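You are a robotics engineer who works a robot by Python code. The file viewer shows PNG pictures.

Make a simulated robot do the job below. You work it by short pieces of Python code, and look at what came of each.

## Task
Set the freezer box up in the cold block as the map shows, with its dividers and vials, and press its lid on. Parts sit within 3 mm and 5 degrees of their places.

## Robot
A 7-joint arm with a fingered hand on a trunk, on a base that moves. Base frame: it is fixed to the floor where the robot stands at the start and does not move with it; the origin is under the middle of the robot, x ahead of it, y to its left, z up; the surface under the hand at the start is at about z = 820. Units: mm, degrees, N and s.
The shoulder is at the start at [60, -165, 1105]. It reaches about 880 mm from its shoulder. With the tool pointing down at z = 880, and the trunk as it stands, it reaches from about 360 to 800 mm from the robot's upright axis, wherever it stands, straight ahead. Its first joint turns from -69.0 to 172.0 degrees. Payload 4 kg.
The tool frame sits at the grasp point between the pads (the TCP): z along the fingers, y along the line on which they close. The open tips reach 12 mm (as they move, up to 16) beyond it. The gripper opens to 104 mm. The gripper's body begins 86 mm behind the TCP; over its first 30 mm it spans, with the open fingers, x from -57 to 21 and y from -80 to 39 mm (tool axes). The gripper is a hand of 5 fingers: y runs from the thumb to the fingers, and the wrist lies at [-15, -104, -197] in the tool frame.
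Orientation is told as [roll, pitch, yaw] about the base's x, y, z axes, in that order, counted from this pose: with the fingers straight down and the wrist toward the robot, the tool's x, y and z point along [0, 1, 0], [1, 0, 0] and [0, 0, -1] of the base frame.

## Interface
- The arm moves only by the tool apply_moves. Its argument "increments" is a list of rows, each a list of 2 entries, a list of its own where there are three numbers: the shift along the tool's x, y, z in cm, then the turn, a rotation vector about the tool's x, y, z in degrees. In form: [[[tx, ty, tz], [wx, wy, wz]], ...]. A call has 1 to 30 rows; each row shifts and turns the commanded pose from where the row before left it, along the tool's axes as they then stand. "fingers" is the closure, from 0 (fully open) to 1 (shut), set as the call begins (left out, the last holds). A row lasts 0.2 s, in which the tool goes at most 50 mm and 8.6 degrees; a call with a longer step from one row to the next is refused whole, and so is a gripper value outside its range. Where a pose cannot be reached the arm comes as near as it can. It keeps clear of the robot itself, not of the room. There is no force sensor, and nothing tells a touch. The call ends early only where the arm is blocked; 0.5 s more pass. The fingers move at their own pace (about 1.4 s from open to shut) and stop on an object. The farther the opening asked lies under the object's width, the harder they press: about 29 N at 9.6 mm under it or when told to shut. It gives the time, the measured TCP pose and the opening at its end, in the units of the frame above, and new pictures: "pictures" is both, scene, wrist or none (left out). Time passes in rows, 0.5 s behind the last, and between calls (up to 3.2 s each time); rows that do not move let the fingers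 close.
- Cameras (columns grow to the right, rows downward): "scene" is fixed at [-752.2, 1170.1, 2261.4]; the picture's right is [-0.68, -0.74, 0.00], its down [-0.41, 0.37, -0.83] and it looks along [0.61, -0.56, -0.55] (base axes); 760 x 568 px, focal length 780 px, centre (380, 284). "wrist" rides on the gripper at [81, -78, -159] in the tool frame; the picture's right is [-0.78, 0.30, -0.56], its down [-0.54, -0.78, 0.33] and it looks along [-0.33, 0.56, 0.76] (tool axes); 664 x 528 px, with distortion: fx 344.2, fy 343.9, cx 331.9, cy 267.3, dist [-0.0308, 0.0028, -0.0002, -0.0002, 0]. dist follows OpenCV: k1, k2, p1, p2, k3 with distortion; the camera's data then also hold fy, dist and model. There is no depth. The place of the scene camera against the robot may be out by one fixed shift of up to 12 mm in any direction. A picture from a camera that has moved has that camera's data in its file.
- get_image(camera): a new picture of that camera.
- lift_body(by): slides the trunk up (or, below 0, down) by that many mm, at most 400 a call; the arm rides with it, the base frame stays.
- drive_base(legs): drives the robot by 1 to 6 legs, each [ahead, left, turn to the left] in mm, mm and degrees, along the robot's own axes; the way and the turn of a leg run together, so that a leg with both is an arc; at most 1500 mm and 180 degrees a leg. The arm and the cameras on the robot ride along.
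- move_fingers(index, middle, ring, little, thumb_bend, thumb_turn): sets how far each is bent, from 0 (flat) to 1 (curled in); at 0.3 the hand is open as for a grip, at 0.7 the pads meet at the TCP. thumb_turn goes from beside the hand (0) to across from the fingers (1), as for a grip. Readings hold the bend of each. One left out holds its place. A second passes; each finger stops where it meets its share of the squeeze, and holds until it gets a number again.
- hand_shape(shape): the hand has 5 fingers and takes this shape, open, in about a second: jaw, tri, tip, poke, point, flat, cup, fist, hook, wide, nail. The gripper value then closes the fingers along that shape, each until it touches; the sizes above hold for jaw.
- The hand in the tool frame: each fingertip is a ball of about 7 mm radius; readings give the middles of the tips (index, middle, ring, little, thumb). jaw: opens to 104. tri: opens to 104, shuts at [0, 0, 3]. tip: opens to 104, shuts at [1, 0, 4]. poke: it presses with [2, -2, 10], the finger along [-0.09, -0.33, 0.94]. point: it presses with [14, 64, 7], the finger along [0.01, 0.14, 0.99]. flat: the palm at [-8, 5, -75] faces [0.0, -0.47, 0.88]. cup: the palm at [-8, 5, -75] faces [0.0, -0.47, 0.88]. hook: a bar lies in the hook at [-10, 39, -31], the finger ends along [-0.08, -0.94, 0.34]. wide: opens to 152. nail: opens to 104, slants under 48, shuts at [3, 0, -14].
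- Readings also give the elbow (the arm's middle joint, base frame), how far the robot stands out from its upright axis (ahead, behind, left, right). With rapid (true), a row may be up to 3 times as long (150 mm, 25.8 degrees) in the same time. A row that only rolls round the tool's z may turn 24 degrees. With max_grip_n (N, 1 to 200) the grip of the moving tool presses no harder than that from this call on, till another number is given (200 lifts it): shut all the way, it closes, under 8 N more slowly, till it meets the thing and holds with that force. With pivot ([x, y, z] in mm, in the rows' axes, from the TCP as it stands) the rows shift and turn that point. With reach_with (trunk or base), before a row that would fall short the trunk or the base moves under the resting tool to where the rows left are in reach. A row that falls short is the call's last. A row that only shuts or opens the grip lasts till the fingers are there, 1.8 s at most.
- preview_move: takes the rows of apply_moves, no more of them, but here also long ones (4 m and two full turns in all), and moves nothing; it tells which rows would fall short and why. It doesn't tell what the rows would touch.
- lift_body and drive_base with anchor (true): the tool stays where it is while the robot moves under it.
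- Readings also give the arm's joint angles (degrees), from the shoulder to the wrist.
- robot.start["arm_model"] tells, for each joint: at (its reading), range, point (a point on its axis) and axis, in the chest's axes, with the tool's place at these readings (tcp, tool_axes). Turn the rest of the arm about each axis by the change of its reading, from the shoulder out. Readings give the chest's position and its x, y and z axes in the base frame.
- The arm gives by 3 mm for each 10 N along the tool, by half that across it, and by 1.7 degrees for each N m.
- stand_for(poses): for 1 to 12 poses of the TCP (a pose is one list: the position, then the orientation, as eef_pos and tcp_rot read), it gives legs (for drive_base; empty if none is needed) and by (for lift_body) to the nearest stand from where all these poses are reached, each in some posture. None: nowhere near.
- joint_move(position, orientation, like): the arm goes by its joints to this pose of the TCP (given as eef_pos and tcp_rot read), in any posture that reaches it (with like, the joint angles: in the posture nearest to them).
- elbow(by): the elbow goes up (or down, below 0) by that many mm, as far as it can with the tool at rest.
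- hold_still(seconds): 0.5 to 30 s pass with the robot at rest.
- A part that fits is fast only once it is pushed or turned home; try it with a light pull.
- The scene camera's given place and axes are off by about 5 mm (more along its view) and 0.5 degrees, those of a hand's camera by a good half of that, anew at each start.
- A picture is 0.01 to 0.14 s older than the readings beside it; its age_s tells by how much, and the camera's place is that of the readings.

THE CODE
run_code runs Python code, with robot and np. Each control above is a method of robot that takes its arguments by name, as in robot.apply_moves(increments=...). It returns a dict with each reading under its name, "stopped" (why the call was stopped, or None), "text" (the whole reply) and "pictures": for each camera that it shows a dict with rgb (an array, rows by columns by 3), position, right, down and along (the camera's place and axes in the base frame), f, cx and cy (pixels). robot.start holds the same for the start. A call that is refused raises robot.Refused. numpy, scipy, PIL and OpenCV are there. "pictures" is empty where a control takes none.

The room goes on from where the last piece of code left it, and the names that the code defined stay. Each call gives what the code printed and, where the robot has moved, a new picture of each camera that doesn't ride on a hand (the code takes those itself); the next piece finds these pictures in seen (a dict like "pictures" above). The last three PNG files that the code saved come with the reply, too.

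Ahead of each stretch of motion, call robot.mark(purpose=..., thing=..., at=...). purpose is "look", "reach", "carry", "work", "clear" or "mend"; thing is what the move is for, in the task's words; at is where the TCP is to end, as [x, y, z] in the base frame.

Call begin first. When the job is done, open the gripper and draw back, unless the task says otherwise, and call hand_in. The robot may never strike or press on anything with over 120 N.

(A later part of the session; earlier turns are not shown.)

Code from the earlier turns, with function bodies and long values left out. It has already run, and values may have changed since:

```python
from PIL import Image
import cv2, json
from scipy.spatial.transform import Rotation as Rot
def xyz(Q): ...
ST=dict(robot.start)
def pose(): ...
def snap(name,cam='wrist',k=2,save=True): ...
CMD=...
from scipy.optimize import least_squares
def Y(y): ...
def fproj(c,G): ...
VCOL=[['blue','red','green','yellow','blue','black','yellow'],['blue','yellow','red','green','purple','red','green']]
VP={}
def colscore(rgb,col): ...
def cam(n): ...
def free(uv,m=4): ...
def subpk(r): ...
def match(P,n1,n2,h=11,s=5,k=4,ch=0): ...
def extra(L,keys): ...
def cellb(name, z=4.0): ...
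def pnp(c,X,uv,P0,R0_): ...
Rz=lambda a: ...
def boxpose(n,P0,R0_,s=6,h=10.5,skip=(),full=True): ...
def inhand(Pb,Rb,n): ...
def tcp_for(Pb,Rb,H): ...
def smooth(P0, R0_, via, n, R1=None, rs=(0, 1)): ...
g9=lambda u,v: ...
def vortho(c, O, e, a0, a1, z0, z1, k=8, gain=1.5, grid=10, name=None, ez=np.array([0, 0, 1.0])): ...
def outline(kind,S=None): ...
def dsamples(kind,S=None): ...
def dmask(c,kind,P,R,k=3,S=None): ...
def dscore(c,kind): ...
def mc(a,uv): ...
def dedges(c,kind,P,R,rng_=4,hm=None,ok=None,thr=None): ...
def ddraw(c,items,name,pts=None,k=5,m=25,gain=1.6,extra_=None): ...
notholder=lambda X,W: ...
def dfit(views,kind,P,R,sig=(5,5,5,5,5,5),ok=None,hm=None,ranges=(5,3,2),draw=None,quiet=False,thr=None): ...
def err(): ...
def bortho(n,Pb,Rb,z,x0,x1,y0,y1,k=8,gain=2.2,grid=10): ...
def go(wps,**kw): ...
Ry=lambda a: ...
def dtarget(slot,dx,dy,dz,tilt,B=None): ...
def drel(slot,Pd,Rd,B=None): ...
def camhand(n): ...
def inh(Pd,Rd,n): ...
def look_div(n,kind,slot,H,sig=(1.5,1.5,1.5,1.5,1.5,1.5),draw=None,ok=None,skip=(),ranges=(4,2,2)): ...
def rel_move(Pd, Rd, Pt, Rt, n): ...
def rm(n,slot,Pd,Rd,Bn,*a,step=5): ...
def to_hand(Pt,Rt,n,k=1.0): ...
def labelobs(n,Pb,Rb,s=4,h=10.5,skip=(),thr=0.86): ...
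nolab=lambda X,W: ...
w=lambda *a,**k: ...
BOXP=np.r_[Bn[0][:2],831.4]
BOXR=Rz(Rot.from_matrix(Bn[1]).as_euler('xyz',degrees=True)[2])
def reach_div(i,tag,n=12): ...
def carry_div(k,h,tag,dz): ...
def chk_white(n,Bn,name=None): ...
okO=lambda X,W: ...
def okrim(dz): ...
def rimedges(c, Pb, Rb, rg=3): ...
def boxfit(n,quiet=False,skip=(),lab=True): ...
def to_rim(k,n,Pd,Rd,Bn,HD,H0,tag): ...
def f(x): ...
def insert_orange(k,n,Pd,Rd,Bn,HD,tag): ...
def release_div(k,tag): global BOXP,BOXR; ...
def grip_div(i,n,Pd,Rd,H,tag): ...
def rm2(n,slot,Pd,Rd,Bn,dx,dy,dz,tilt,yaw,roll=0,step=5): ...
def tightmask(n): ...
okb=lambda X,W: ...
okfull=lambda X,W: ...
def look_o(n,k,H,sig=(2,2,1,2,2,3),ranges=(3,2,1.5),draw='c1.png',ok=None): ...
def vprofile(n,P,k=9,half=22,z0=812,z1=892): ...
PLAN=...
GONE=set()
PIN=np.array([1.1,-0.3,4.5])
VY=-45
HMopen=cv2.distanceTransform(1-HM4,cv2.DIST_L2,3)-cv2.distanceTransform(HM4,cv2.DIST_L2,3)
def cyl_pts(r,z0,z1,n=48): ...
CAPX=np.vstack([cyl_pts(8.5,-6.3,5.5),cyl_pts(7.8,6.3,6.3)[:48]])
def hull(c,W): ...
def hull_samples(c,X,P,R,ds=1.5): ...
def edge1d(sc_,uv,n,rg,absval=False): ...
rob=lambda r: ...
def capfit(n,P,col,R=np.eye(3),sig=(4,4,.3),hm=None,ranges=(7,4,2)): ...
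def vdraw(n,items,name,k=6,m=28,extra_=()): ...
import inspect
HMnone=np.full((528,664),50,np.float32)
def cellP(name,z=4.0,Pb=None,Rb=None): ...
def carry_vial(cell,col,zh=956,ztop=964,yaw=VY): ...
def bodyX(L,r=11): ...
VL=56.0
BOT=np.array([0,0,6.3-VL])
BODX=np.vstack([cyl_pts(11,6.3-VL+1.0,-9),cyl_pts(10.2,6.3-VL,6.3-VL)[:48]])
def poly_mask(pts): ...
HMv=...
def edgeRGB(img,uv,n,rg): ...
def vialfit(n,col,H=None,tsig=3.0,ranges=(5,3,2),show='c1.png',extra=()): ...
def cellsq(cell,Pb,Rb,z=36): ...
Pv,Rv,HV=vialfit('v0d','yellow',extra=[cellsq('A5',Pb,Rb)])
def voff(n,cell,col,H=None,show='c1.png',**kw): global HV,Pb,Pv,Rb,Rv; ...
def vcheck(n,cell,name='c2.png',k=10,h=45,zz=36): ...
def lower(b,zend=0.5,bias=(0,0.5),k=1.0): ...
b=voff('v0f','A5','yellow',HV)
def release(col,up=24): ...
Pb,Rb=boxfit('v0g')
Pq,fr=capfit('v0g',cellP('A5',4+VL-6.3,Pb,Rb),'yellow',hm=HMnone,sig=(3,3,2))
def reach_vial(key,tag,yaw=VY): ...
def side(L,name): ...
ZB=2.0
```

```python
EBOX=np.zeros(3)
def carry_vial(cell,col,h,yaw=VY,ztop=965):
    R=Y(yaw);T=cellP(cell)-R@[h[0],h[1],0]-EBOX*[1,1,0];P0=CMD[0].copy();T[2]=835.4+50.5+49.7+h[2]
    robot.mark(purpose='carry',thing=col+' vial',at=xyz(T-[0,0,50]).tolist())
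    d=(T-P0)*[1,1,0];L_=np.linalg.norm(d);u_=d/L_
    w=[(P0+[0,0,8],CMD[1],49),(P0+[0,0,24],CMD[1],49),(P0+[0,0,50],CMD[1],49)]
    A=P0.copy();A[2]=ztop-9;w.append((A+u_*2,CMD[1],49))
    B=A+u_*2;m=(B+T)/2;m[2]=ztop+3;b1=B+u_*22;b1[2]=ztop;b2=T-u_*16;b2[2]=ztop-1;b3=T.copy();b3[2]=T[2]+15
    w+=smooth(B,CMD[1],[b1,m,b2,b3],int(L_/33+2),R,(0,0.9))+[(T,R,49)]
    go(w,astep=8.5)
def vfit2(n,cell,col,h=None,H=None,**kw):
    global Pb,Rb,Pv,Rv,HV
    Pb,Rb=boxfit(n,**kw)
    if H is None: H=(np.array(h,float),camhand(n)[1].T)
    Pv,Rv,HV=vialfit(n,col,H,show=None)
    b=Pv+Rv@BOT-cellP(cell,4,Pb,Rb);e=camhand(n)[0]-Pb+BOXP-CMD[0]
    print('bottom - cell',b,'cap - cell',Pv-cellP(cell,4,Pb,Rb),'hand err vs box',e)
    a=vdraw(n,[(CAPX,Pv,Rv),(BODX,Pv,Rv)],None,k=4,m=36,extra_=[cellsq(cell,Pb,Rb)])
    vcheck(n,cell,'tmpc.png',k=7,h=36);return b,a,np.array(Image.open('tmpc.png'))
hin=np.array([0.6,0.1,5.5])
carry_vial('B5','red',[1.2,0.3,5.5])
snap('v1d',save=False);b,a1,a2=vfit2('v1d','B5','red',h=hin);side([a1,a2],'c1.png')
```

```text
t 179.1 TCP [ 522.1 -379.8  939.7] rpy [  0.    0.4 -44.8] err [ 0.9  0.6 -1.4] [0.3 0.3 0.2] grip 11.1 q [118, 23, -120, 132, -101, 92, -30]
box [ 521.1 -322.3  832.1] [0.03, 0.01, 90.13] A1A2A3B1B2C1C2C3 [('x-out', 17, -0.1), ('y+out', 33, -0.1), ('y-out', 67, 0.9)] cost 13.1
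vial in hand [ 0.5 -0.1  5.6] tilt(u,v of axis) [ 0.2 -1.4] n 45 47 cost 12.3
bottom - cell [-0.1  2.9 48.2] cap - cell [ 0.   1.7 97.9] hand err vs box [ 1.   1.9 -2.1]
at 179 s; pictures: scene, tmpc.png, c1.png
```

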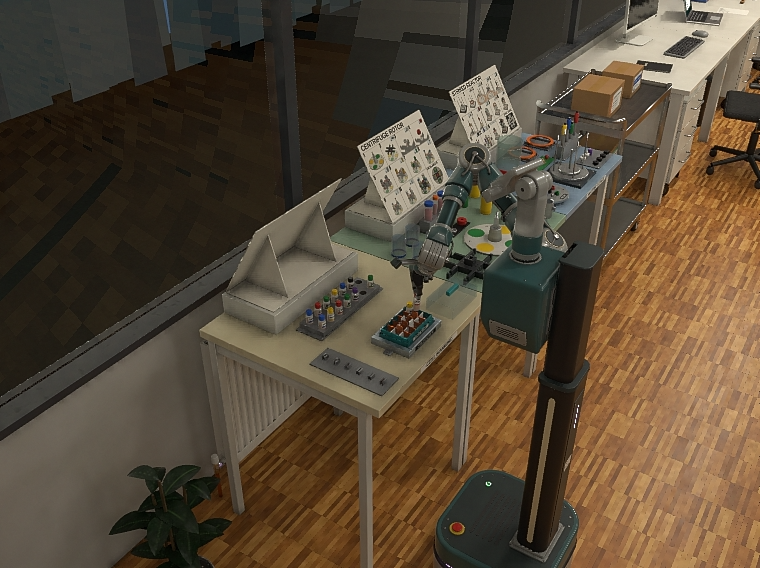

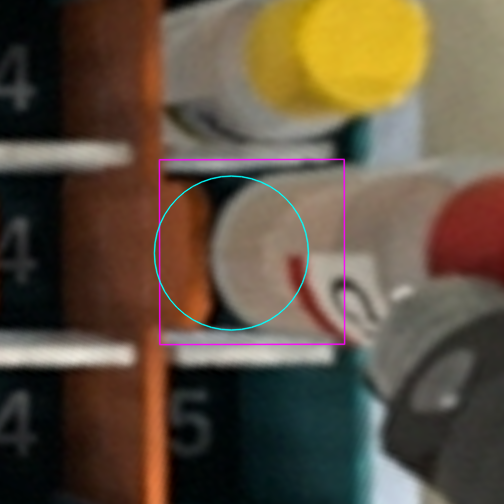

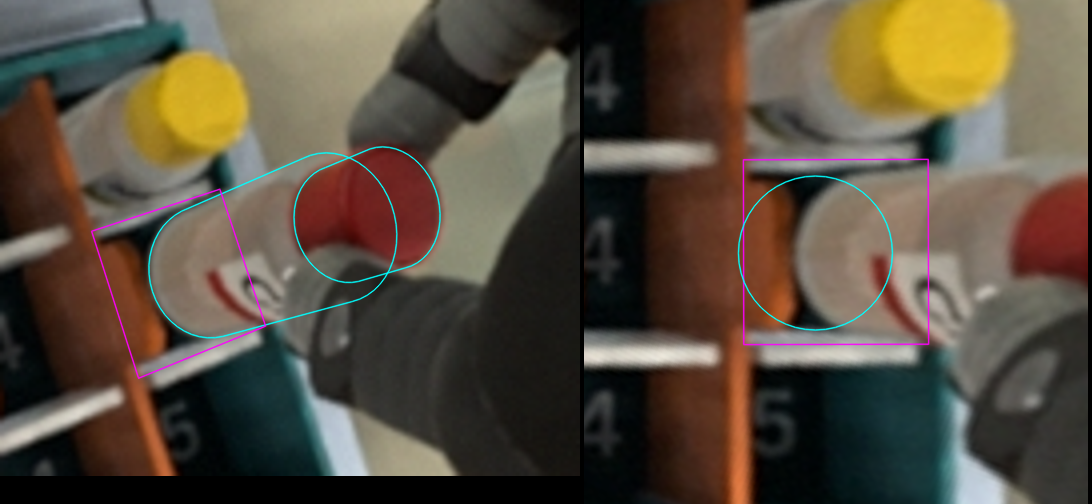

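```python
def vcheck(n,cell,k=7,h=36,zz=36):
    c=cam(n);C=cellP(cell,zz,Pb,Rb);u0,u1,v0,v1=C[0]-h,C[0]+h,C[1]-h,C[1]+h
    U,V=np.meshgrid(np.arange(2*h*k),np.arange(2*h*k),indexing='ij');W=np.stack([u1-(U+.5)/k,v1-(V+.5)/k,0*U+C[2]],-1).reshape(-1,3)
    uv=fproj(c,W).reshape(2*h*k,2*h*k,2).astype(np.float32);a=cv2.remap(np.clip(c['rgb']*1.7,0,255).astype('uint8'),uv[...,0],uv[...,1],cv2.INTER_CUBIC)
    px=lambda P:np.round(np.c_[(v1-P[:,1])*k-.5,(u1-P[:,0])*k-.5]*16).astype(np.int32)
    cv2.polylines(a,[px(cellsq(cell,Pb,Rb,zz))],False,(255,0,255),1,cv2.LINE_AA,4)
    cv2.polylines(a,[px(cyl_pts(11,0,0)[:48]+Pv+Rv@BOT)],True,(0,255,255),1,cv2.LINE_AA,4)
    return a
ELOG=[]
def vfit2(n,cell,col,h=None,H=None,**kw):
    global Pb,Rb,Pv,Rv,HV
    Pb,Rb=boxfit(n,**kw)
    if H is None: H=(np.array(h,float),camhand(n)[1].T)
    Pv,Rv,HV=vialfit(n,col,H,show=None)
    b=Pv+Rv@BOT-cellP(cell,4,Pb,Rb);e=camhand(n)[0]-Pb+BOXP-CMD[0];ELOG.append((n,cell,CMD[0].copy(),e))
    print('bottom - cell',b,'cap - cell',Pv-cellP(cell,4,Pb,Rb),'hand err vs box',e)
    a=vdraw(n,[(CAPX,Pv,Rv),(BODX,Pv,Rv)],None,k=4,m=36,extra_=[cellsq(cell,Pb,Rb)])
    return b,a,vcheck(n,cell)
go([(CMD[0]+[0,-2.4,-0.6],CMD[1])])
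snap('v1e',save=False);b,a1,a2=vfit2('v1e','B5','red',H=HV);side([a1,a2],'c1.png')
```

```text
t 179.8 TCP [ 521.6 -380.9  938.6] rpy [  0.    0.4 -44.8] err [ 0.5  2.  -1.9] [0.3 0.3 0.2] grip 11.1 q [118, 23, -120, 132, -102, 92, -30]
box [ 522.2 -321.9  832.2] [0.03, 0.01, 90.16] A1A3B1C1C2C3 [('x-out', 17, 0.0), ('y+out', 37, -0.2), ('y-out', 56, 1.0)] cost 12.8
vial in hand [ 0.4 -0.   5.8] tilt(u,v of axis) [ 0.3 -1.7] n 45 49 cost 7.6
bottom - cell [-0.6  0.7 47.7] cap - cell [-0.3 -0.8 97.4] hand err vs box [ 0.6  1.9 -1.9]
at 180 s; pictures: scene, c1.png
```

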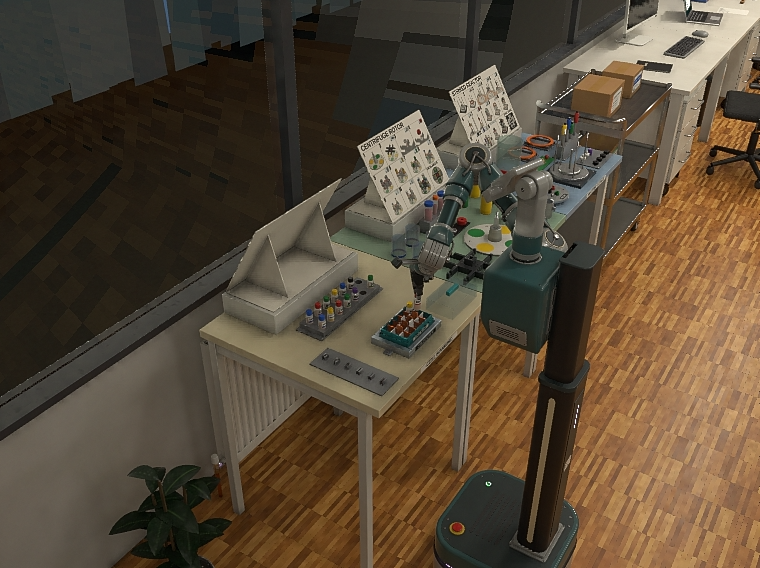

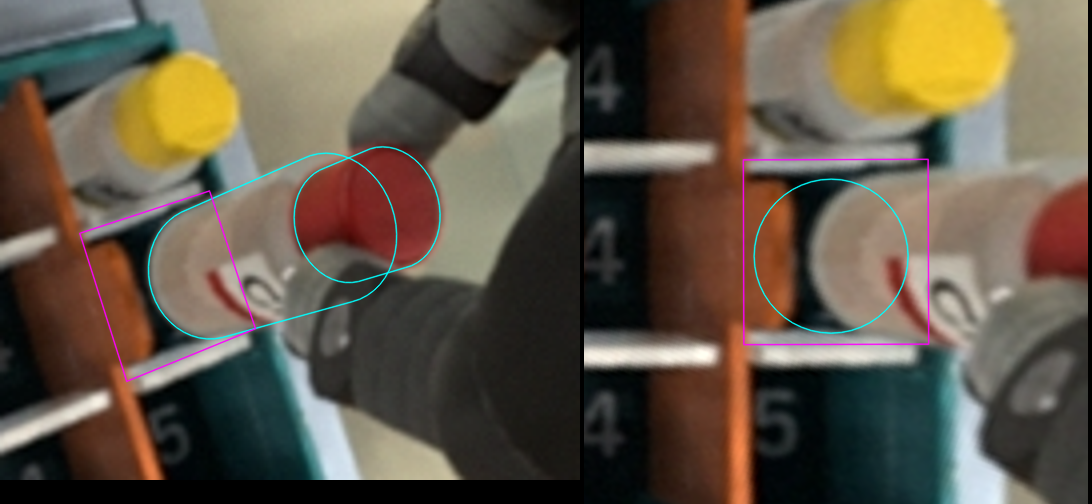

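```python
def lower1(b,zend=7,bias=(-0.4,0.0),k=1.0):
    d=np.array([-k*(b[0]+bias[0]),-k*(b[1]+bias[1]),0]);P0=CMD[0].copy();R=CMD[1];tot=b[2]-zend
    go([(P0+d-[0,0,4],R,12),(P0+d-[0,0,b[2]-29],R,8),(P0+d-[0,0,tot],R,12)])
lower1(b*[1,0.5,1])
snap('v1f',save=False);b,a1,a2=vfit2('v1f','B5','red',H=HV);side([a1,a2],'c1.png')
```

```text
t 181.1 TCP [ 521.2 -382.6  897.6] rpy [  0.    0.4 -44.8] err [-1.   0.6 -2.2] [0.3 0.3 0.2] grip 11.1 q [112, 22, -124, 132, -108, 90, -26]
box [ 520.4 -321.4  831.3] [-0.03, -0.02, 90.17] A1B1C1C2C3 [('y+out', 45, 0.7)] cost 6.9
vial in hand [0.3 0.1 6. ] tilt(u,v of axis) [-1.5 -4.6] n 46 35 cost 12.1
bottom - cell [1.6 1.3 6.3] cap - cell [ 0.3 -2.7 55.8] hand err vs box [ 0.3  0.5 -2.6]
at 181 s; pictures: scene, c1.png
```

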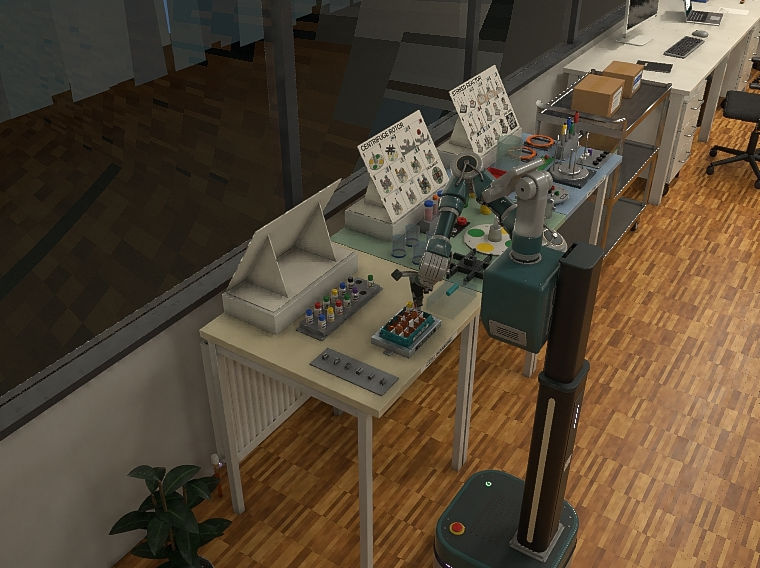

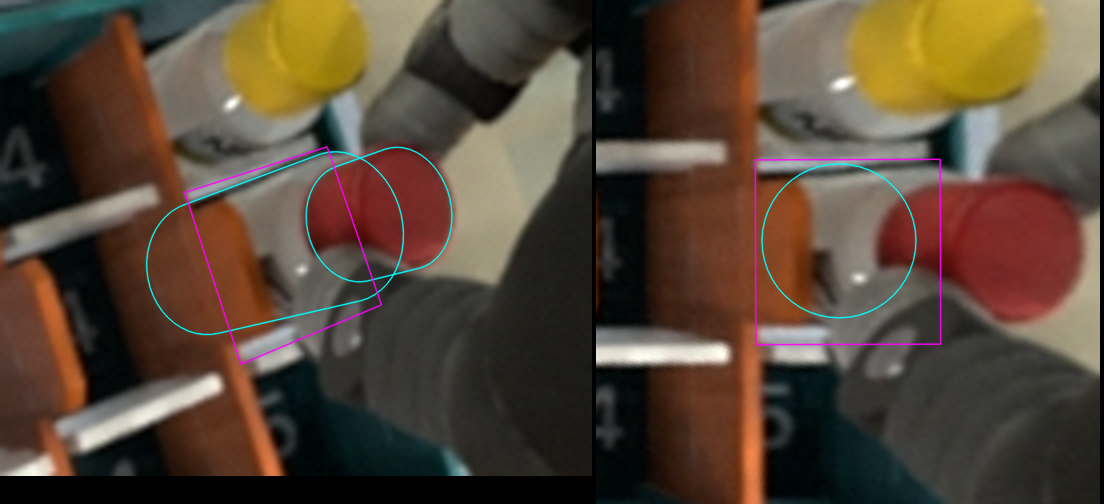

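```python
PLACED={'A5':'yellow'}
def occl(c,X,Pb,Rb,held=None,m=1.0):
    # which points X (table frame) are hidden by standing vials, tabs, the held vial or the hand
    uv=fproj(c,X);ok=(uv.min(1)>6)&(uv[:,0]<657)&(uv[:,1]<521);ok&=mc(HMg,np.clip(uv,0,[663,527]))>3
    D=c['position']-X;Dn=D/D[:,2:3]
    ax=[cellP(k_,4,Pb,Rb) for k_ in PLACED]+([] if held is None else [held])
    for B in ax:
        for z,r in [(z,11) for z in np.arange(0,44,3.)]+[(z,8.5) for z in (46,49,52,56)]:
            t=B[2]+z-X[:,2];Q=X+Dn*t[:,None];ok&=~((t>0.5)&(np.linalg.norm(Q[:,:2]-B[:2],axis=1)<r+m+1.0))
    for z in (39,42,45,48,50):
        t=(Pb[2]+z-X[:,2]);Q=(X+Dn*t[:,None]-Pb)@Rb
        tab=(np.abs(np.abs(Q[:,0])[:,None]-[14.4,43.2]).min(1)<2.6)&(np.abs(Q[:,1])<12)|(np.abs(np.abs(Q[:,1])-14.4)<2.6)&(np.abs(Q[:,0])<12)
        ok&=~(tab&(t>0.5))
    return ok
HMg=poly_mask([(288,352),(299,335),(310,310),(305,295),(330,275),(365,243),(410,200),(450,198),(664,335),(664,528),(525,528),(460,450),(445,385),(380,422),(340,415),(325,398),(296,388)])
GO=np.zeros(4);GW=np.zeros((2,2))
def gridobs(c,Pb,Rb,rg,held=None):
    out=[];so=colscore(c['rgb'],'orange').astype(np.float32);sw=(c['rgb'].astype(np.float32).min(-1))/255;cb=(c['position']-Pb)@Rb
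    def add(name,X,nb,sc_,thr):
        W=X@Rb.T+Pb;ok=occl(c,W,Pb,Rb,held)
        if ok.sum()<4: return
        X,W=X[ok],W[ok];uv=fproj(c,W);tb=np.cross(nb,[0,0,1]);t=fproj(c,W+Rb@tb)-uv;t/=np.linalg.norm(t,axis=1)[:,None];n=np.c_[t[:,1],-t[:,0]];n*=np.sign((n*(fproj(c,W+Rb@nb)-uv)).sum(1))[:,None]
        dd,g,ok=edge1d(sc_,uv,n,rg);ok&=g>thr
        if ok.sum()>=4: out.append((name,X[ok],(uv+n*dd[:,None])[ok],n[ok],dd[ok],nb))
    for j,xj in enumerate((43.2,14.4,-14.4,-43.2)):
        s=-np.sign(cb[0]-xj)
        for nm,ys in(('a',np.arange(-38,-17,1.5)),('c',np.arange(18,39,1.5))):
            add('o%d%s'%(j,nm),np.c_[0*ys+xj+s*1.3+GO[j],ys,0*ys+36],np.array([s,0,0.]),so,0.03)
    for i,yi in enumerate((-14.4,14.4)):
        s=-np.sign(cb[1]-yi)
        for col_ in (1,2,4,5):
            xs=(3-col_)*28.8+np.arange(-8,8.1,1.5);add('w%d%d'%(i,col_),np.c_[xs,0*xs+yi+s*1.3+GW[i,0]+GW[i,1]*xs/60,0*xs+36],np.array([0,s,0.]),sw,0.03)
    return out
for n in ['v0d','v0e','v0f','v0g','v1d','v1e','v1f']:
    PLACED={} if n<'v0g' else {'A5':'yellow'}
    Pb_,Rb_=boxfit(n,quiet=True);c=cam(n);Ph,Rh=camhand(n);hb=None if n=='v0g' else Ph+Rh@[1,0,54.5];s=''
    for name,X,e,nn,dd,nb in gridobs(c,Pb_,Rb_,3.5,hb):
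        W=X@Rb_.T+Pb_;sc=((fproj(c,W+Rb_@nb)-fproj(c,W))*nn).sum(1);s+=' %s:%+.1f'%(name,np.median(dd/sc)*nb.sum())
    print(n,s)
```

```text
v0d  o0a:-1.1 o0c:-1.3 o1a:-1.0 o1c:-1.1 o2a:-1.0 o2c:-1.4 o3a:-1.3 o3c:-1.6 w01:+0.0 w02:-0.2 w04:-0.5 w05:-0.6 w11:-0.1 w12:-0.3 w14:-0.5 w15:-0.6
v0e  o0a:-1.0 o0c:-1.2 o1a:-0.8 o1c:-1.0 o2a:-0.8 o2c:-1.1 o3a:-0.7 o3c:-1.3 w01:-0.1 w02:-0.3 w04:-0.6 w05:-0.7 w11:-0.3 w12:-0.4 w14:-0.6 w15:-0.7
v0f  o0a:-0.8 o1a:-0.6 o1c:-0.9 o2a:-0.7 o2c:-1.0 o3a:+0.6 o3c:-1.1 w01:-0.0 w02:-0.2 w04:-0.5 w12:-0.3 w14:-0.6 w15:-0.7
v0g  o0a:-0.7 o0c:-0.9 o1a:-0.3 o1c:-0.5 o2a:-1.0 o2c:-1.2 o3a:+0.1 o3c:-1.5 w01:+0.0 w02:-0.1 w04:-0.4 w05:-0.5 w11:-0.1 w12:-0.2 w14:-0.5 w15:-0.6
v1d  o0a:-0.8 o0c:-0.9 o1a:-0.5 o1c:-0.5 o2a:-1.2 o2c:-1.4 o3a:-0.1 o3c:-1.9 w01:-0.2 w02:-0.3 w04:-0.5 w05:+0.4 w11:+0.1 w12:+0.0 w14:-0.1 w15:-0.1
v1e  o0a:-0.8 o0c:-0.9 o1a:-0.5 o1c:-0.4 o2a:-1.2 o2c:-1.3 o3a:-0.0 o3c:-1.9 w01:-0.1 w02:-0.3 w04:-0.4 w05:+0.5 w11:+0.2 w12:+0.1 w14:-0.0 w15:-0.1
v1f  o0a:-0.5 o0c:-0.8 o1a:-0.3 o1c:-0.4 o2a:-0.9 o2c:-1.2 o3a:+0.0 o3c:-1.7 w01:-0.2 w02:-0.3 w04:-0.6 w05:-0.2 w11:-0.1 w12:-0.1 w14:-0.3
at 181 s; pictures: none, as the robot has not moved
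```

```python
src=inspect.getsource(gridobs).replace("so=colscore(c['rgb'],'orange').astype(np.float32)","so=(c['rgb'][...,0].astype(np.float32)-c['rgb'][...,1])/150");exec(src)
def boxfit2(n,held=True,quiet=False,lab=True):
    Pb,Rb=BOXP,BOXR;c=cam(n);x=np.zeros(6);Ph,Rh=camhand(n);hb=Ph+Rh@[1,0,54.5] if held else None
    pz=lambda x:(BOXP+x[:3],Rot.from_rotvec(np.radians(x[3:])).as_matrix()@BOXR)
    for it,rg in enumerate((4.5,3,2)):
        X,UV,nm=labelobs(n,Pb,Rb,skip=tuple(PLACED)) if lab and it!=1 else (None,None,[])
        E=[]
        for e in rimedges(c,Pb,Rb,rg):
            if len(e[1])>4:
                ok=occl(c,e[1]@Rb.T+Pb,Pb,Rb,hb)
                if ok.sum()>4: E.append((e[0],e[1][ok],e[2][ok],e[3][ok],np.asarray(e[4])[ok] if len(e[4])==len(ok) else e[4]))
        G=gridobs(c,Pb,Rb,rg,hb)
        def f(x):
            P,R=pz(x);r=[x/[2,2,1.0,.15,.15,.5]]
            if nm: r.append(rob((fproj(c,X@R.T+P)-UV).ravel()/(0.25 if it else 0.5)))
            for name,Xe,ue,ne,_ in E: r.append(rob(((fproj(c,Xe@R.T+P)-ue)*ne).sum(1)/(0.4 if it else 1.2))*np.sqrt((3 if name.endswith('in') else 1.5)/len(Xe)))
            for name,Xe,ue,ne,_,_ in G: r.append(rob(((fproj(c,Xe@R.T+P)-ue)*ne).sum(1)/(0.35 if it else 1.2))*np.sqrt(1.0/len(Xe)))
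            return np.concatenate(r)
        o=least_squares(f,x);x=o.x;Pb,Rb=pz(x)
    if not quiet: print('box',Pb,np.round(Rot.from_matrix(Rb).as_euler('xyz',degrees=True),2).tolist(),''.join(nm),' '.join(e[0] for e in E),len(G),'grid edges, cost',round(o.cost,1))
    return Pb,Rb
def gridres(n,Pb_,Rb_,held=True):
    c=cam(n);Ph,Rh=camhand(n);hb=Ph+Rh@[1,0,54.5] if held else None;D={}
    for name,X,e,nn,dd,nb in gridobs(c,Pb_,Rb_,3,hb):
        W=X@Rb_.T+Pb_;sc=((fproj(c,W+Rb_@nb)-fproj(c,W))*nn).sum(1);D[name]=np.median(dd/sc)*nb.sum()
    return D
NS=['v0d','v0e','v0f','v0g','v1d','v1e','v1f'];GO[:]=0;GW[:]=0
for rep in range(2):
    RS=[]
    for n in NS:
        PLACED={} if n<'v0g' else {'A5':'yellow'}
        Pb_,Rb_=(boxfit(n,quiet=True) if rep==0 else boxfit2(n,n!='v0g'));D=gridres(n,Pb_,Rb_,n!='v0g');RS.append(D)
        if rep: print('   ',' '.join('%s:%+.1f'%kv for kv in D.items()))
    if rep==0:
        for j in range(4): GO[j]+=np.median([v for D in RS[:6] for k_,v in D.items() if k_.startswith('o%d'%j)])
        for i in range(2):
            A_=np.array([[(3-int(k_[2]))*28.8/60,v] for D in RS[:6] for k_,v in D.items() if k_.startswith('w%d'%i) and v<0.3]);p=np.polyfit(A_[:,0],A_[:,1],1);GW[i]+=[p[1],p[0]]
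        print(GO,GW)
```

```text
[-0.3  0.1 -0.3 -0.3] [[-0.3  0.3]
 [-0.3  0.2]]
box [ 521.6 -322.8  832.8] [-0.03, -0.09, 90.16] A1A3B1B2 x-out y+out 16 grid edges, cost 8.4
    o0a:-0.0 o0c:-0.2 o1a:-0.2 o1c:-0.4 o2a:+0.2 o2c:+0.0 o3a:+0.1 o3c:-0.0 w01:+0.1 w02:+0.1 w04:+0.1 w05:+0.1 w11:-0.1 w12:-0.1 w14:-0.0 w15:+0.0
box [ 520.5 -321.5  832.4] [0.03, -0.06, 90.08] A1B1 x-out y+out 16 grid edges, cost 6.7
    o0a:+0.0 o0c:-0.2 o1a:-0.2 o1c:-0.3 o2a:+0.2 o2c:+0.0 o3a:+0.2 o3c:-0.0 w01:-0.0 w02:+0.0 w04:+0.1 w05:+0.1 w11:-0.1 w12:-0.1 w14:-0.1 w15:-0.0
box [ 521.  -322.1  831.6] [0.01, -0.06, 90.21] A1B1B2 y+out 13 grid edges, cost 5.9
    o0a:-0.0 o1a:-0.1 o1c:-0.4 o2a:+0.2 o2c:-0.0 o3a:+0.6 o3c:-0.0 w01:+0.0 w02:+0.0 w04:+0.1 w12:-0.1 w14:-0.1 w15:-0.0
box [ 522.5 -322.3  831.5] [-0.01, 0.13, 90.09] A1B1B2C2 x-out y+out 16 grid edges, cost 5.9
    o0a:+0.1 o0c:-0.1 o1a:+0.2 o1c:+0.0 o2a:+0.0 o2c:-0.2 o3a:+0.2 o3c:-0.4 w01:+0.0 w02:+0.1 w04:+0.1 w05:+0.2 w11:-0.1 w12:-0.1 w14:-0.0 w15:-0.0
box [ 521.1 -322.2  832.3] [-0.04, 0.12, 90.09] A1A2A3B1B2C1C2C3  16 grid edges, cost 6.8
    o0a:+0.2 o0c:+0.1 o1a:+0.2 o1c:+0.1 o2a:+0.0 o2c:-0.2 o3a:+0.0 o3c:-0.5 w01:-0.1 w02:-0.1 w04:-0.1 w05:+0.7 w11:+0.1 w12:+0.1 w14:+0.2 w15:+0.2
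box [ 522.1 -321.9  832.4] [-0.07, 0.09, 90.13] A1A3B1C1C2C3  16 grid edges, cost 7.2
    o0a:+0.2 o0c:+0.0 o1a:+0.2 o1c:+0.0 o2a:+0.0 o2c:-0.2 o3a:+0.0 o3c:-0.6 w01:-0.1 w02:-0.1 w04:-0.1 w05:+0.6 w11:+0.1 w12:+0.2 w14:+0.2 w15:+0.2
box [ 520.5 -321.4  831.5] [0.02, 0.12, 90.19] A1B1C1C2C3  15 grid edges, cost 6.5
    o0a:+0.1 o0c:+0.0 o1a:+0.2 o1c:+0.1 o2a:+0.0 o2c:-0.2 o3a:+0.1 o3c:-0.4 w01:-0.1 w02:-0.1 w04:-0.0 w05:+0.3 w11:+0.0 w12:+0.1 w14:+0.1
at 181 s; pictures: none, as the robot has not moved
```

```python
def cellP(name,z=4.0,Pb=None,Rb=None):
    Pb=BOXP if Pb is None else Pb;Rb=BOXR if Rb is None else Rb
    return Pb+Rb@(cellb(name,z)+[-0.1,-0.35,0])
PLACED={'A5':'yellow'}
for n in ['v0g','v1d','v1e','v1f']:
    Pb,Rb=boxfit2(n,n!='v0g',quiet=True);Pq,fr=capfit(n,cellP('A5',4+VL-6.3,Pb,Rb),'yellow',hm=HMv if n!='v0g' else HMnone,sig=(3,3,.05));print(n,'A5',Pq-cellP('A5',4,Pb,Rb),fr, 'view',(cam(n)['position']-Pq)/(cam(n)['position']-Pq)[2])
    print([ (e[0],len(e[1])) for e in rimedges(cam(n),Pb,Rb,2)])
Hgood=vialfit('v1e','red',(np.array([0.5,0,5.6]),camhand('v1e')[1].T),show=None)[2]
Ph,Rh=camhand('v1f');Pv=Ph+Rh@Hgood[0];Rv=Rh@Hgood[1];print('cap',Pv-cellP('B5',4,Pb,Rb),'bottom',Pv+Rv@BOT-cellP('B5',4,Pb,Rb))
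print(capfit('v1f',Pv,'red',R=Rv,hm=HMv)[0]-Pv)
```

```text
v0g A5 [-1.8 -1.8 49.7] 1.0 view [-0.   0.6  1. ]
[('x+out', 0), ('x-out', 10), ('y+out', 41), ('y-out', 0)]
v1d A5 [-1.6 -2.  49.7] 0.95 view [-0.1  0.5  1. ]
[('x+out', 0), ('x-out', 19), ('y+out', 0), ('y-out', 0)]
v1e A5 [-1.7 -2.1 49.7] 1.0 view [-0.1  0.5  1. ]
[('x+out', 0), ('x-out', 20), ('y+out', 1), ('y-out', 0)]
v1f A5 [-1.6 -2.1 49.7] 1.0 view [-0.1  0.6  1. ]
[('x+out', 0), ('x-out', 2), ('y+out', 2), ('y-out', 2)]
vial in hand [ 0.4 -0.   5.7] tilt(u,v of axis) [ 0.3 -1.7] n 45 49 cost 7.7
cap [ 0.4 -2.3 55.7] bottom [ 0.  -0.9  6. ]
[0.1 0.  0. ]
at 181 s; pictures: none, as the robot has not moved
```

```python
def placed_check(n,cell,col):
    global Pb,Rb
    Pb,Rb=boxfit2(n,False,quiet=True);s=''
    for k_,c_ in PLACED.items():
        Pq,fr=capfit(n,cellP(k_,4+VL-6.3,Pb,Rb),c_,hm=HMnone if k_==cell else HMg,sig=(3,3,.05),ranges=(5,3,2))
        if Pq is not None and fr>0.45: s+=' %s %s(%.1f)'%(k_,(Pq-cellP(k_,4,Pb,Rb))[:2],fr)
        if k_==cell: a=vdraw(n,[(CAPX,Pq,np.eye(3))],None,k=3,m=80,extra_=[cellsq(cell,Pb,Rb)])
    print('box',Pb,s);return a
go([(CMD[0]+[-0.2,1.2,-5.2],CMD[1])])
snap('v1g',save=False);Pb,Rb=boxfit2('v1g');Ph,Rh=camhand('v1g');Pv=Ph+Rh@Hgood[0];Rv=Rh@Hgood[1];print('cap',Pv-cellP('B5',4,Pb,Rb),'bottom',Pv+Rv@BOT-cellP('B5',4,Pb,Rb),capfit('v1g',Pv,'red',R=Rv,hm=HMv)[0]-Pv)
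b=Pv+Rv@BOT-cellP('B5',4,Pb,Rb);assert b[2]<2.5 and np.linalg.norm(b[:2])<2.0
release('red');PLACED['B5']='red'
snap('v1h',save=False);side([placed_check('v1h','B5','red')],'c1.png')
```

```text
t 181.6 TCP [ 521.  -382.3  893. ] rpy [  0.    0.4 -44.8] err [-1.  -0.3 -1.6] [0.3 0.3 0.2] grip 11.1 q [112, 21, -124, 131, -108, 90, -26]
box [ 520.5 -322.7  832. ] [0.02, 0.15, 90.16] A1B1B2C1C2C3 y-out 15 grid edges, cost 10.4
cap [ 0.6 -1.1 51.3] bottom [0.3 0.4 1.7] [ 0.1 -0.   0. ]
t 183.9 TCP [ 520.5 -382.3  917.3] rpy [ -0.2   0.3 -44.8] err [-1.4 -0.3 -1.3] [0.1 0.4 0.2] grip 23.6 q [115, 22, -122, 132, -105, 91, -28]
box [ 520.1 -322.6  831.9]  A5 [-1.7 -2.1](1.0) B5 [1.2 0.1](1.0)
at 184 s; pictures: scene, c1.png
```

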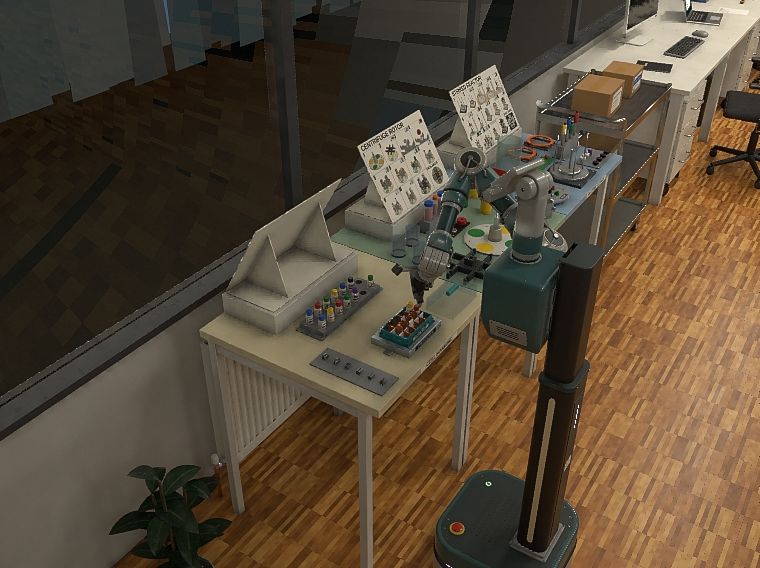

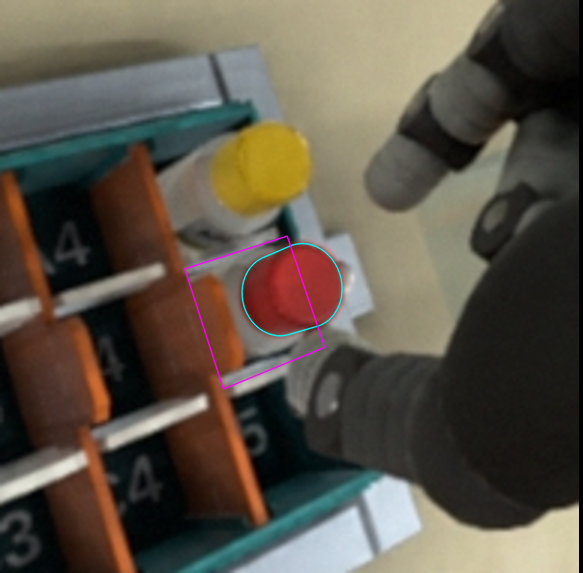

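```python
def reach_vial(key,tag,yaw=VY):
    R=Y(yaw);Pg=VP[key]-R@PIN;col=VCOL[key[0]][key[1]];zs=[]
    robot.mark(purpose='reach',thing=col+' vial',at=xyz(Pg).tolist())
    mid=(CMD[0]+Pg)/2;mid[2]=938
    d=np.linalg.norm(Pg-CMD[0]);ang=np.degrees(np.linalg.norm(Rot.from_matrix(CMD[1].T@R).as_rotvec()))
    u_=(Pg-CMD[0])*[1,1,0]/d
    def look(n,P,hm):
        snap(n,save=False);Ph=camhand(n)[0];zs.extend([Ph[2]-CMD[0][2],ST_z()-CMD[0][2]]);ez=(np.sum(zs)-ZB*2)/(len(zs)+2)
        Pc,fr=capfit(n,P*[1,1,0]+[0,0,874.7+Ph[2]-CMD[0][2]-ez],col,hm=hm);h=inh(Pc,np.eye(3),n)[0];print('  cap',(Pc-VP[key])[:2],round(fr,2),'in hand',h,'ez',round(ez,1))
        return Pc,fr,h,vdraw(n,[(CAPX,Pc,np.eye(3))],None,k=3,m=50)
    go(smooth(*CMD,[mid,Pg-u_*7+[0,0,44],Pg+[0,0,24]],int(max(d/36+2,ang/7.2+1)),R,(0,0.92)),fingers=0.70,astep=8.5,quiet=True)
    Pc,fr,h,a1=look(tag+'a',VP[key],HMnone)
    assert fr>0.7 and np.linalg.norm((Pc-VP[key])[:2])<5
    go([(CMD[0]+R@((h-PIN)*[.6,.6,1]),R,11)],quiet=True)
    Pc,fr,h,a2=look(tag+'b',Pc,HMnone)
    assert fr>0.7 and np.linalg.norm((h-PIN)[:2])<4.5 and abs(h[2]-PIN[2])<3.5
    go([(CMD[0]+R@((h-PIN)*[.9,.5,.6]),R)],fingers=1.0,max_grip_n=8,post=2)
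    Pc,fr,h,a3=look(tag+'c',Pc,HMv);print('  tips',ST['fingertips'][0],ST['fingertips'][4])
    assert fr>0.4 and 9<ST['grip_width']<17 and abs(h[0]-PIN[0])<3
    return h,[a1,a2,a3]
ST_z=lambda: ZREAD[0]
_go0=go
def go(wps,**kw):
    r=_go0(wps,**kw);ZREAD[0]=pose()[0][2];return r
ZREAD=[0];ZB=2.8
def vfit2(n,cell,col,h=None,H=None,body=True,**kw):
    global Pb,Rb,Pv,Rv,HV
    Pb,Rb=boxfit2(n,**kw);Ph,Rh=camhand(n)
    if H is None: H=(np.array(h,float),Rh.T)
    if body: Pv,Rv,HV=vialfit(n,col,H,show=None,tsig=2.0)
    else:
        Rv=Rh@H[1];Pv,fr=capfit(n,Ph+Rh@H[0],col,R=Rv,hm=HMv,sig=(3,3,.05));print('cap moved in hand',Rh.T@(Pv-Ph)-H[0],round(fr,2))
    b=Pv+Rv@BOT-cellP(cell,4,Pb,Rb);e=Ph-Pb+BOXP-CMD[0];ELOG.append((n,cell,CMD[0].copy(),e))
    print('bottom - cell',b,'cap - cell',Pv-cellP(cell,4,Pb,Rb),'hand err vs box',e)
    a=vdraw(n,[(CAPX,Pv,Rv),(BODX,Pv,Rv)],None,k=4,m=30,extra_=[cellsq(cell,Pb,Rb)])
    return b,a,vcheck(n,cell,k=6,h=32)
def fetch(i,yaw=VY):
    global b,hin
    cell,key=PLAN[i];col=VCOL[key[0]][key[1]];t='v%d'%i
    hin,L_=reach_vial(key,t,yaw)
    carry_vial(cell,col,[hin[0]+0.3,0.0,hin[2]+1.2])
    snap(t+'d',save=False);b,a1,a2=vfit2(t+'d',cell,col,h=hin*[1,0,1]);side([L_[2],a1,a2],'c1.png')
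EBOX=np.array([0.7,1.5,0])
fetch(2)
```

```text
cap [-0.7 -0. ] 1.0 in hand [ 1.8 -0.1 25.7] ez -2.7
  cap [-0.5 -0.8] 1.0 in hand [ 2.  -0.2  3.9] ez -3.2
t 189.0 TCP [ 790.8 -324.7  879.2] rpy [ -0.1   0.3 -44.9] err [-0.9 -1.3 -3.2] [0.1 0.3 0.1] grip 16.4 q [98, 6, -119, 67, -107, 78, -69]
  cap [ 2.  -2.2] 0.52 in hand [0.8 3.2 4.1] ez -3.4
  tips [0.7, 15.1, 4.2] [-0.6, -12.9, 2.1]
t 192.6 TCP [ 490.9 -387.6  938.8] rpy [ -0.1   0.3 -44.9] err [-0.9 -5.3 -2.1] [0.1 0.3 0.1] grip 16.4 q [115, 25, -116, 138, -102, 97, -25]
box [ 520.6 -323.3  831.3] [0.07, 0.16, 90.17] A1B1B3C1C2C3 x-out y-out 16 grid edges, cost 8.3
vial in hand [1.1 3.4 4. ] tilt(u,v of axis) [ 2.7 -4. ] n 35 49 cost 10.3
bottom - cell [-0.8 -3.7 48.8] cap - cell [ 1.5 -7.2 98.3] hand err vs box [ 0.  -3.4 -3. ]
at 193 s; pictures: scene, c1.png
```

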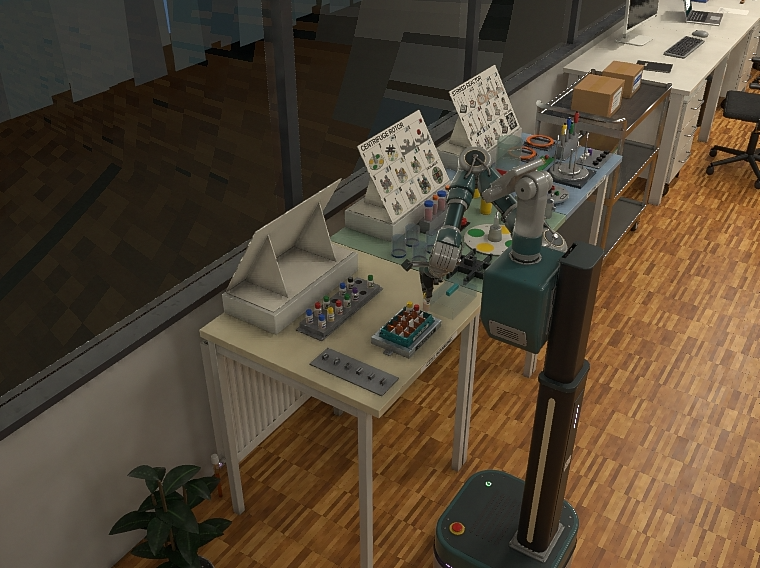

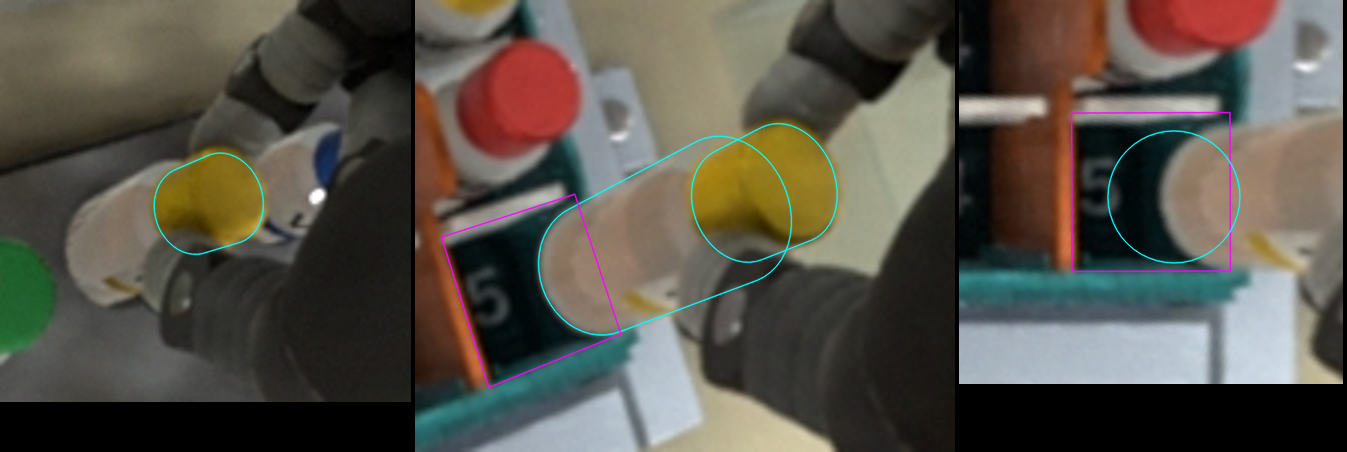

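```python
for _ in range(2): Pv,Rv,HV=vialfit('v2d','yellow',HV,show=None,tsig=3.0)
def align(n,cell,zb,k=0.8,bias=(0,0),plumb=True,step=12):
    # commanded pose that brings the held vial plumb with its bottom zb over the cell's floor
    Ph,Rh=camhand(n);B=Pv+Rv@BOT;b=B-cellP(cell,4,Pb,Rb)
    ax=np.cross(Rv[:,2],[0,0,1]);dR=Rot.from_rotvec(ax if plumb else ax*0).as_matrix()
    d=np.array([-k*b[0]+bias[0],-k*b[1]+bias[1],zb-b[2]])
    return (CMD[0]+d+dR@(Ph-B)-(Ph-B),dR@CMD[1],step)
print(Pv+Rv@BOT-cellP('C5',4,Pb,Rb))
go([align('v2d','C5',38.5,k=0.7,step=7)])
snap('v2e',save=False);b,a1,a2=vfit2('v2e','C5','yellow',H=HV);side([a1,a2],'c1.png')
```

```text
vial in hand [1.1 3.5 4. ] tilt(u,v of axis) [ 2.8 -4.1] n 36 49 cost 7.6
vial in hand [1.1 3.5 4. ] tilt(u,v of axis) [ 2.8 -4.1] n 36 49 cost 7.6
[-0.8 -3.7 48.8]
t 193.4 TCP [ 490.5 -377.8  929.9] rpy [ -1.1  -4.6 -44.7] err [ 0.8 -2.  -0.7] [0.1 0.3 0.2] grip 15.0 q [114, 18, -118, 137, -102, 100, -21]
box [ 522.1 -321.9  831.3] [0.07, 0.06, 90.21] A1B1B2C1C2 x-out y-out 16 grid edges, cost 7.1
vial in hand [1.8 3.1 4. ] tilt(u,v of axis) [-1.2  0.9] n 35 47 cost 10.0
bottom - cell [ 2.3 -0.3 40.3] cap - cell [ 1.2  0.5 90. ] hand err vs box [ 1.3 -2.5 -1.3]
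at 193 s; pictures: scene, c1.png
```

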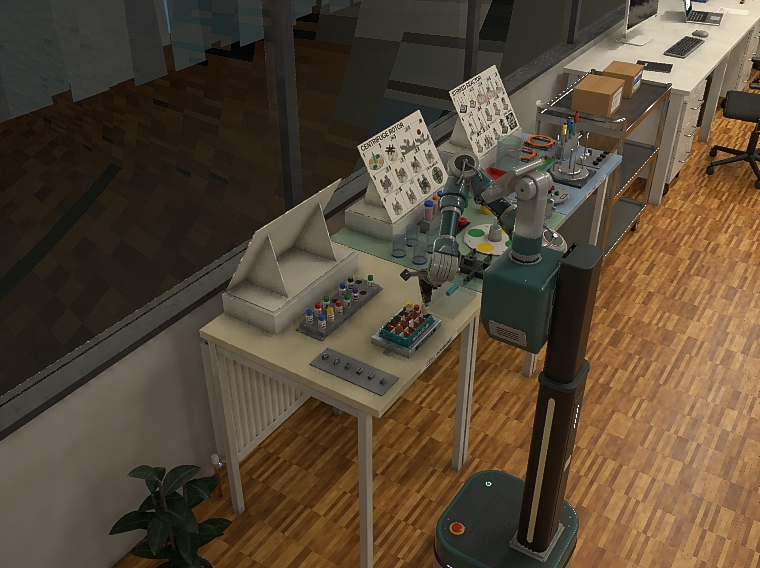

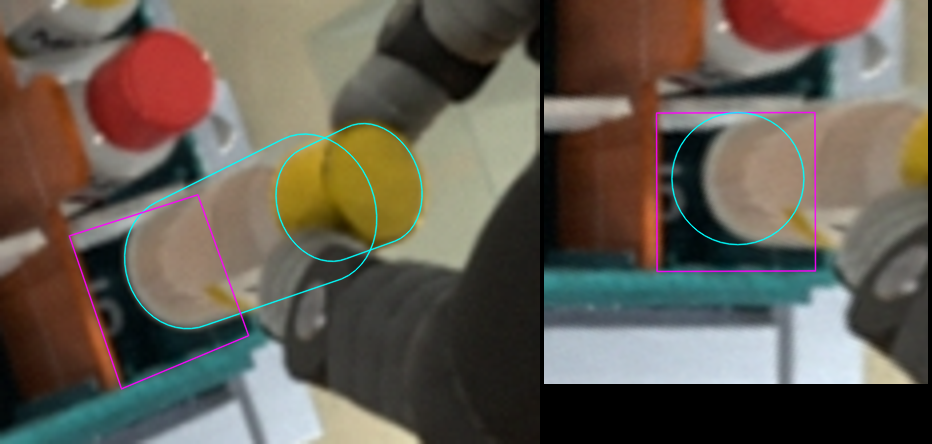

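```python
print(ST['fingertips'][0],ST['fingertips'][4])
def lower2(n,cell,zend=7,k=0.85,bias=(0,0),plumb=False):
    b=Pv+Rv@BOT-cellP(cell,4,Pb,Rb);z1=b[2]-3
    P1,R1,_=align(n,cell,z1,k,bias,plumb)
    go([(P1,R1,12),(P1-[0,0,z1-29],R1,8),(P1-[0,0,z1-zend],R1,12)])
lower2('v2e','C5',plumb=True)
snap('v2f',save=False);b,a1,a2=vfit2('v2f','C5','yellow',H=HV,body=False);side([a1,a2],'c1.png');print(ST['fingertips'][0],ST['fingertips'][4])
```

```text
[0.7, 15.1, 4.2] [1.0, -13.5, 2.6]
t 194.8 TCP [ 487.6 -376.1  895.6] rpy [ -1.3  -3.1 -44.7] err [-1.4  0.3 -1.7] [0.1 0.3 0.2] grip 14.9 q [109, 17, -121, 136, -107, 98, -18]
box [ 521.4 -321.9  830.2] [0.06, 0.06, 90.19] B1C1 y-out 16 grid edges, cost 7.0
cap moved in hand [ 0.  -0.1 -0. ] 0.5
bottom - cell [-1.9  1.7  5.7] cap - cell [-1.8  1.7 55.4] hand err vs box [-0.7 -0.9 -2.5]
[0.7, 15.1, 4.2] [0.9, -12.6, 3.2]
at 195 s; pictures: scene, c1.png
```

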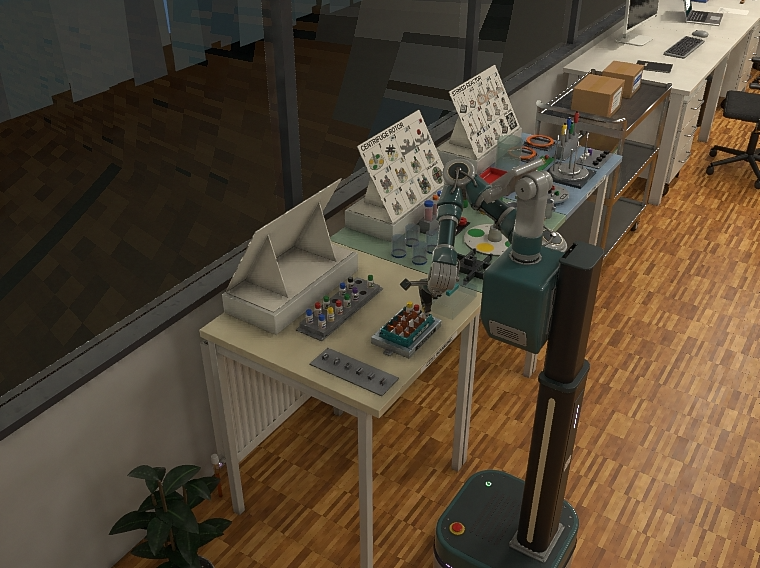

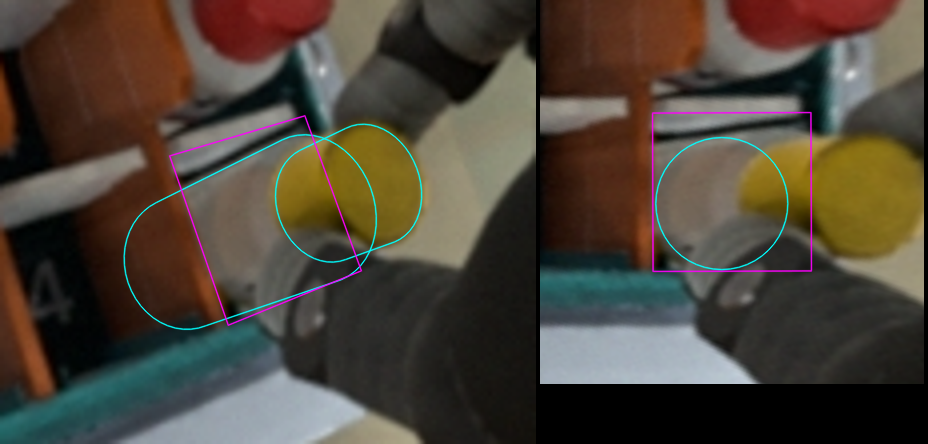

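```python
def setdown(i,b,zend=0.8,k=0.85):
    cell,key=PLAN[i];col=VCOL[key[0]][key[1]];t='v%d'%i
    go([(CMD[0]+[-k*b[0],-k*b[1],zend-b[2]],CMD[1])],quiet=True)
    snap(t+'g',save=False);b,a1,a2=vfit2(t+'g',cell,col,H=HV,body=False,quiet=True)
    if np.linalg.norm(b[:2])>1.7 or b[2]>3: side([a1,a2],'c1.png');raise RuntimeError('off')
    release(col);PLACED[cell]=col
    snap(t+'h',save=False);side([placed_check(t+'h',cell,col)],'c2.png')
setdown(2,b)
```

```text
cap moved in hand [-0.2 -0.1 -0. ] 0.5
bottom - cell [0.9 1.  1. ] cap - cell [ 1.   1.  50.7] hand err vs box [ 0.8  0.  -2.3]
t 197.4 TCP [ 489.7 -377.2  915.7] rpy [ -1.4  -3.1 -44.7] err [-0.9  0.8 -0.7] [0.  0.4 0.2] grip 25.1 q [112, 19, -118, 136, -104, 99, -21]
box [ 521.2 -323.3  831.1]  A5 [-1.3 -2.2](1.0) B5 [ 1.5 -0. ](1.0) C5 [0.9 0.5](1.0)
at 197 s; pictures: scene, c2.png
```

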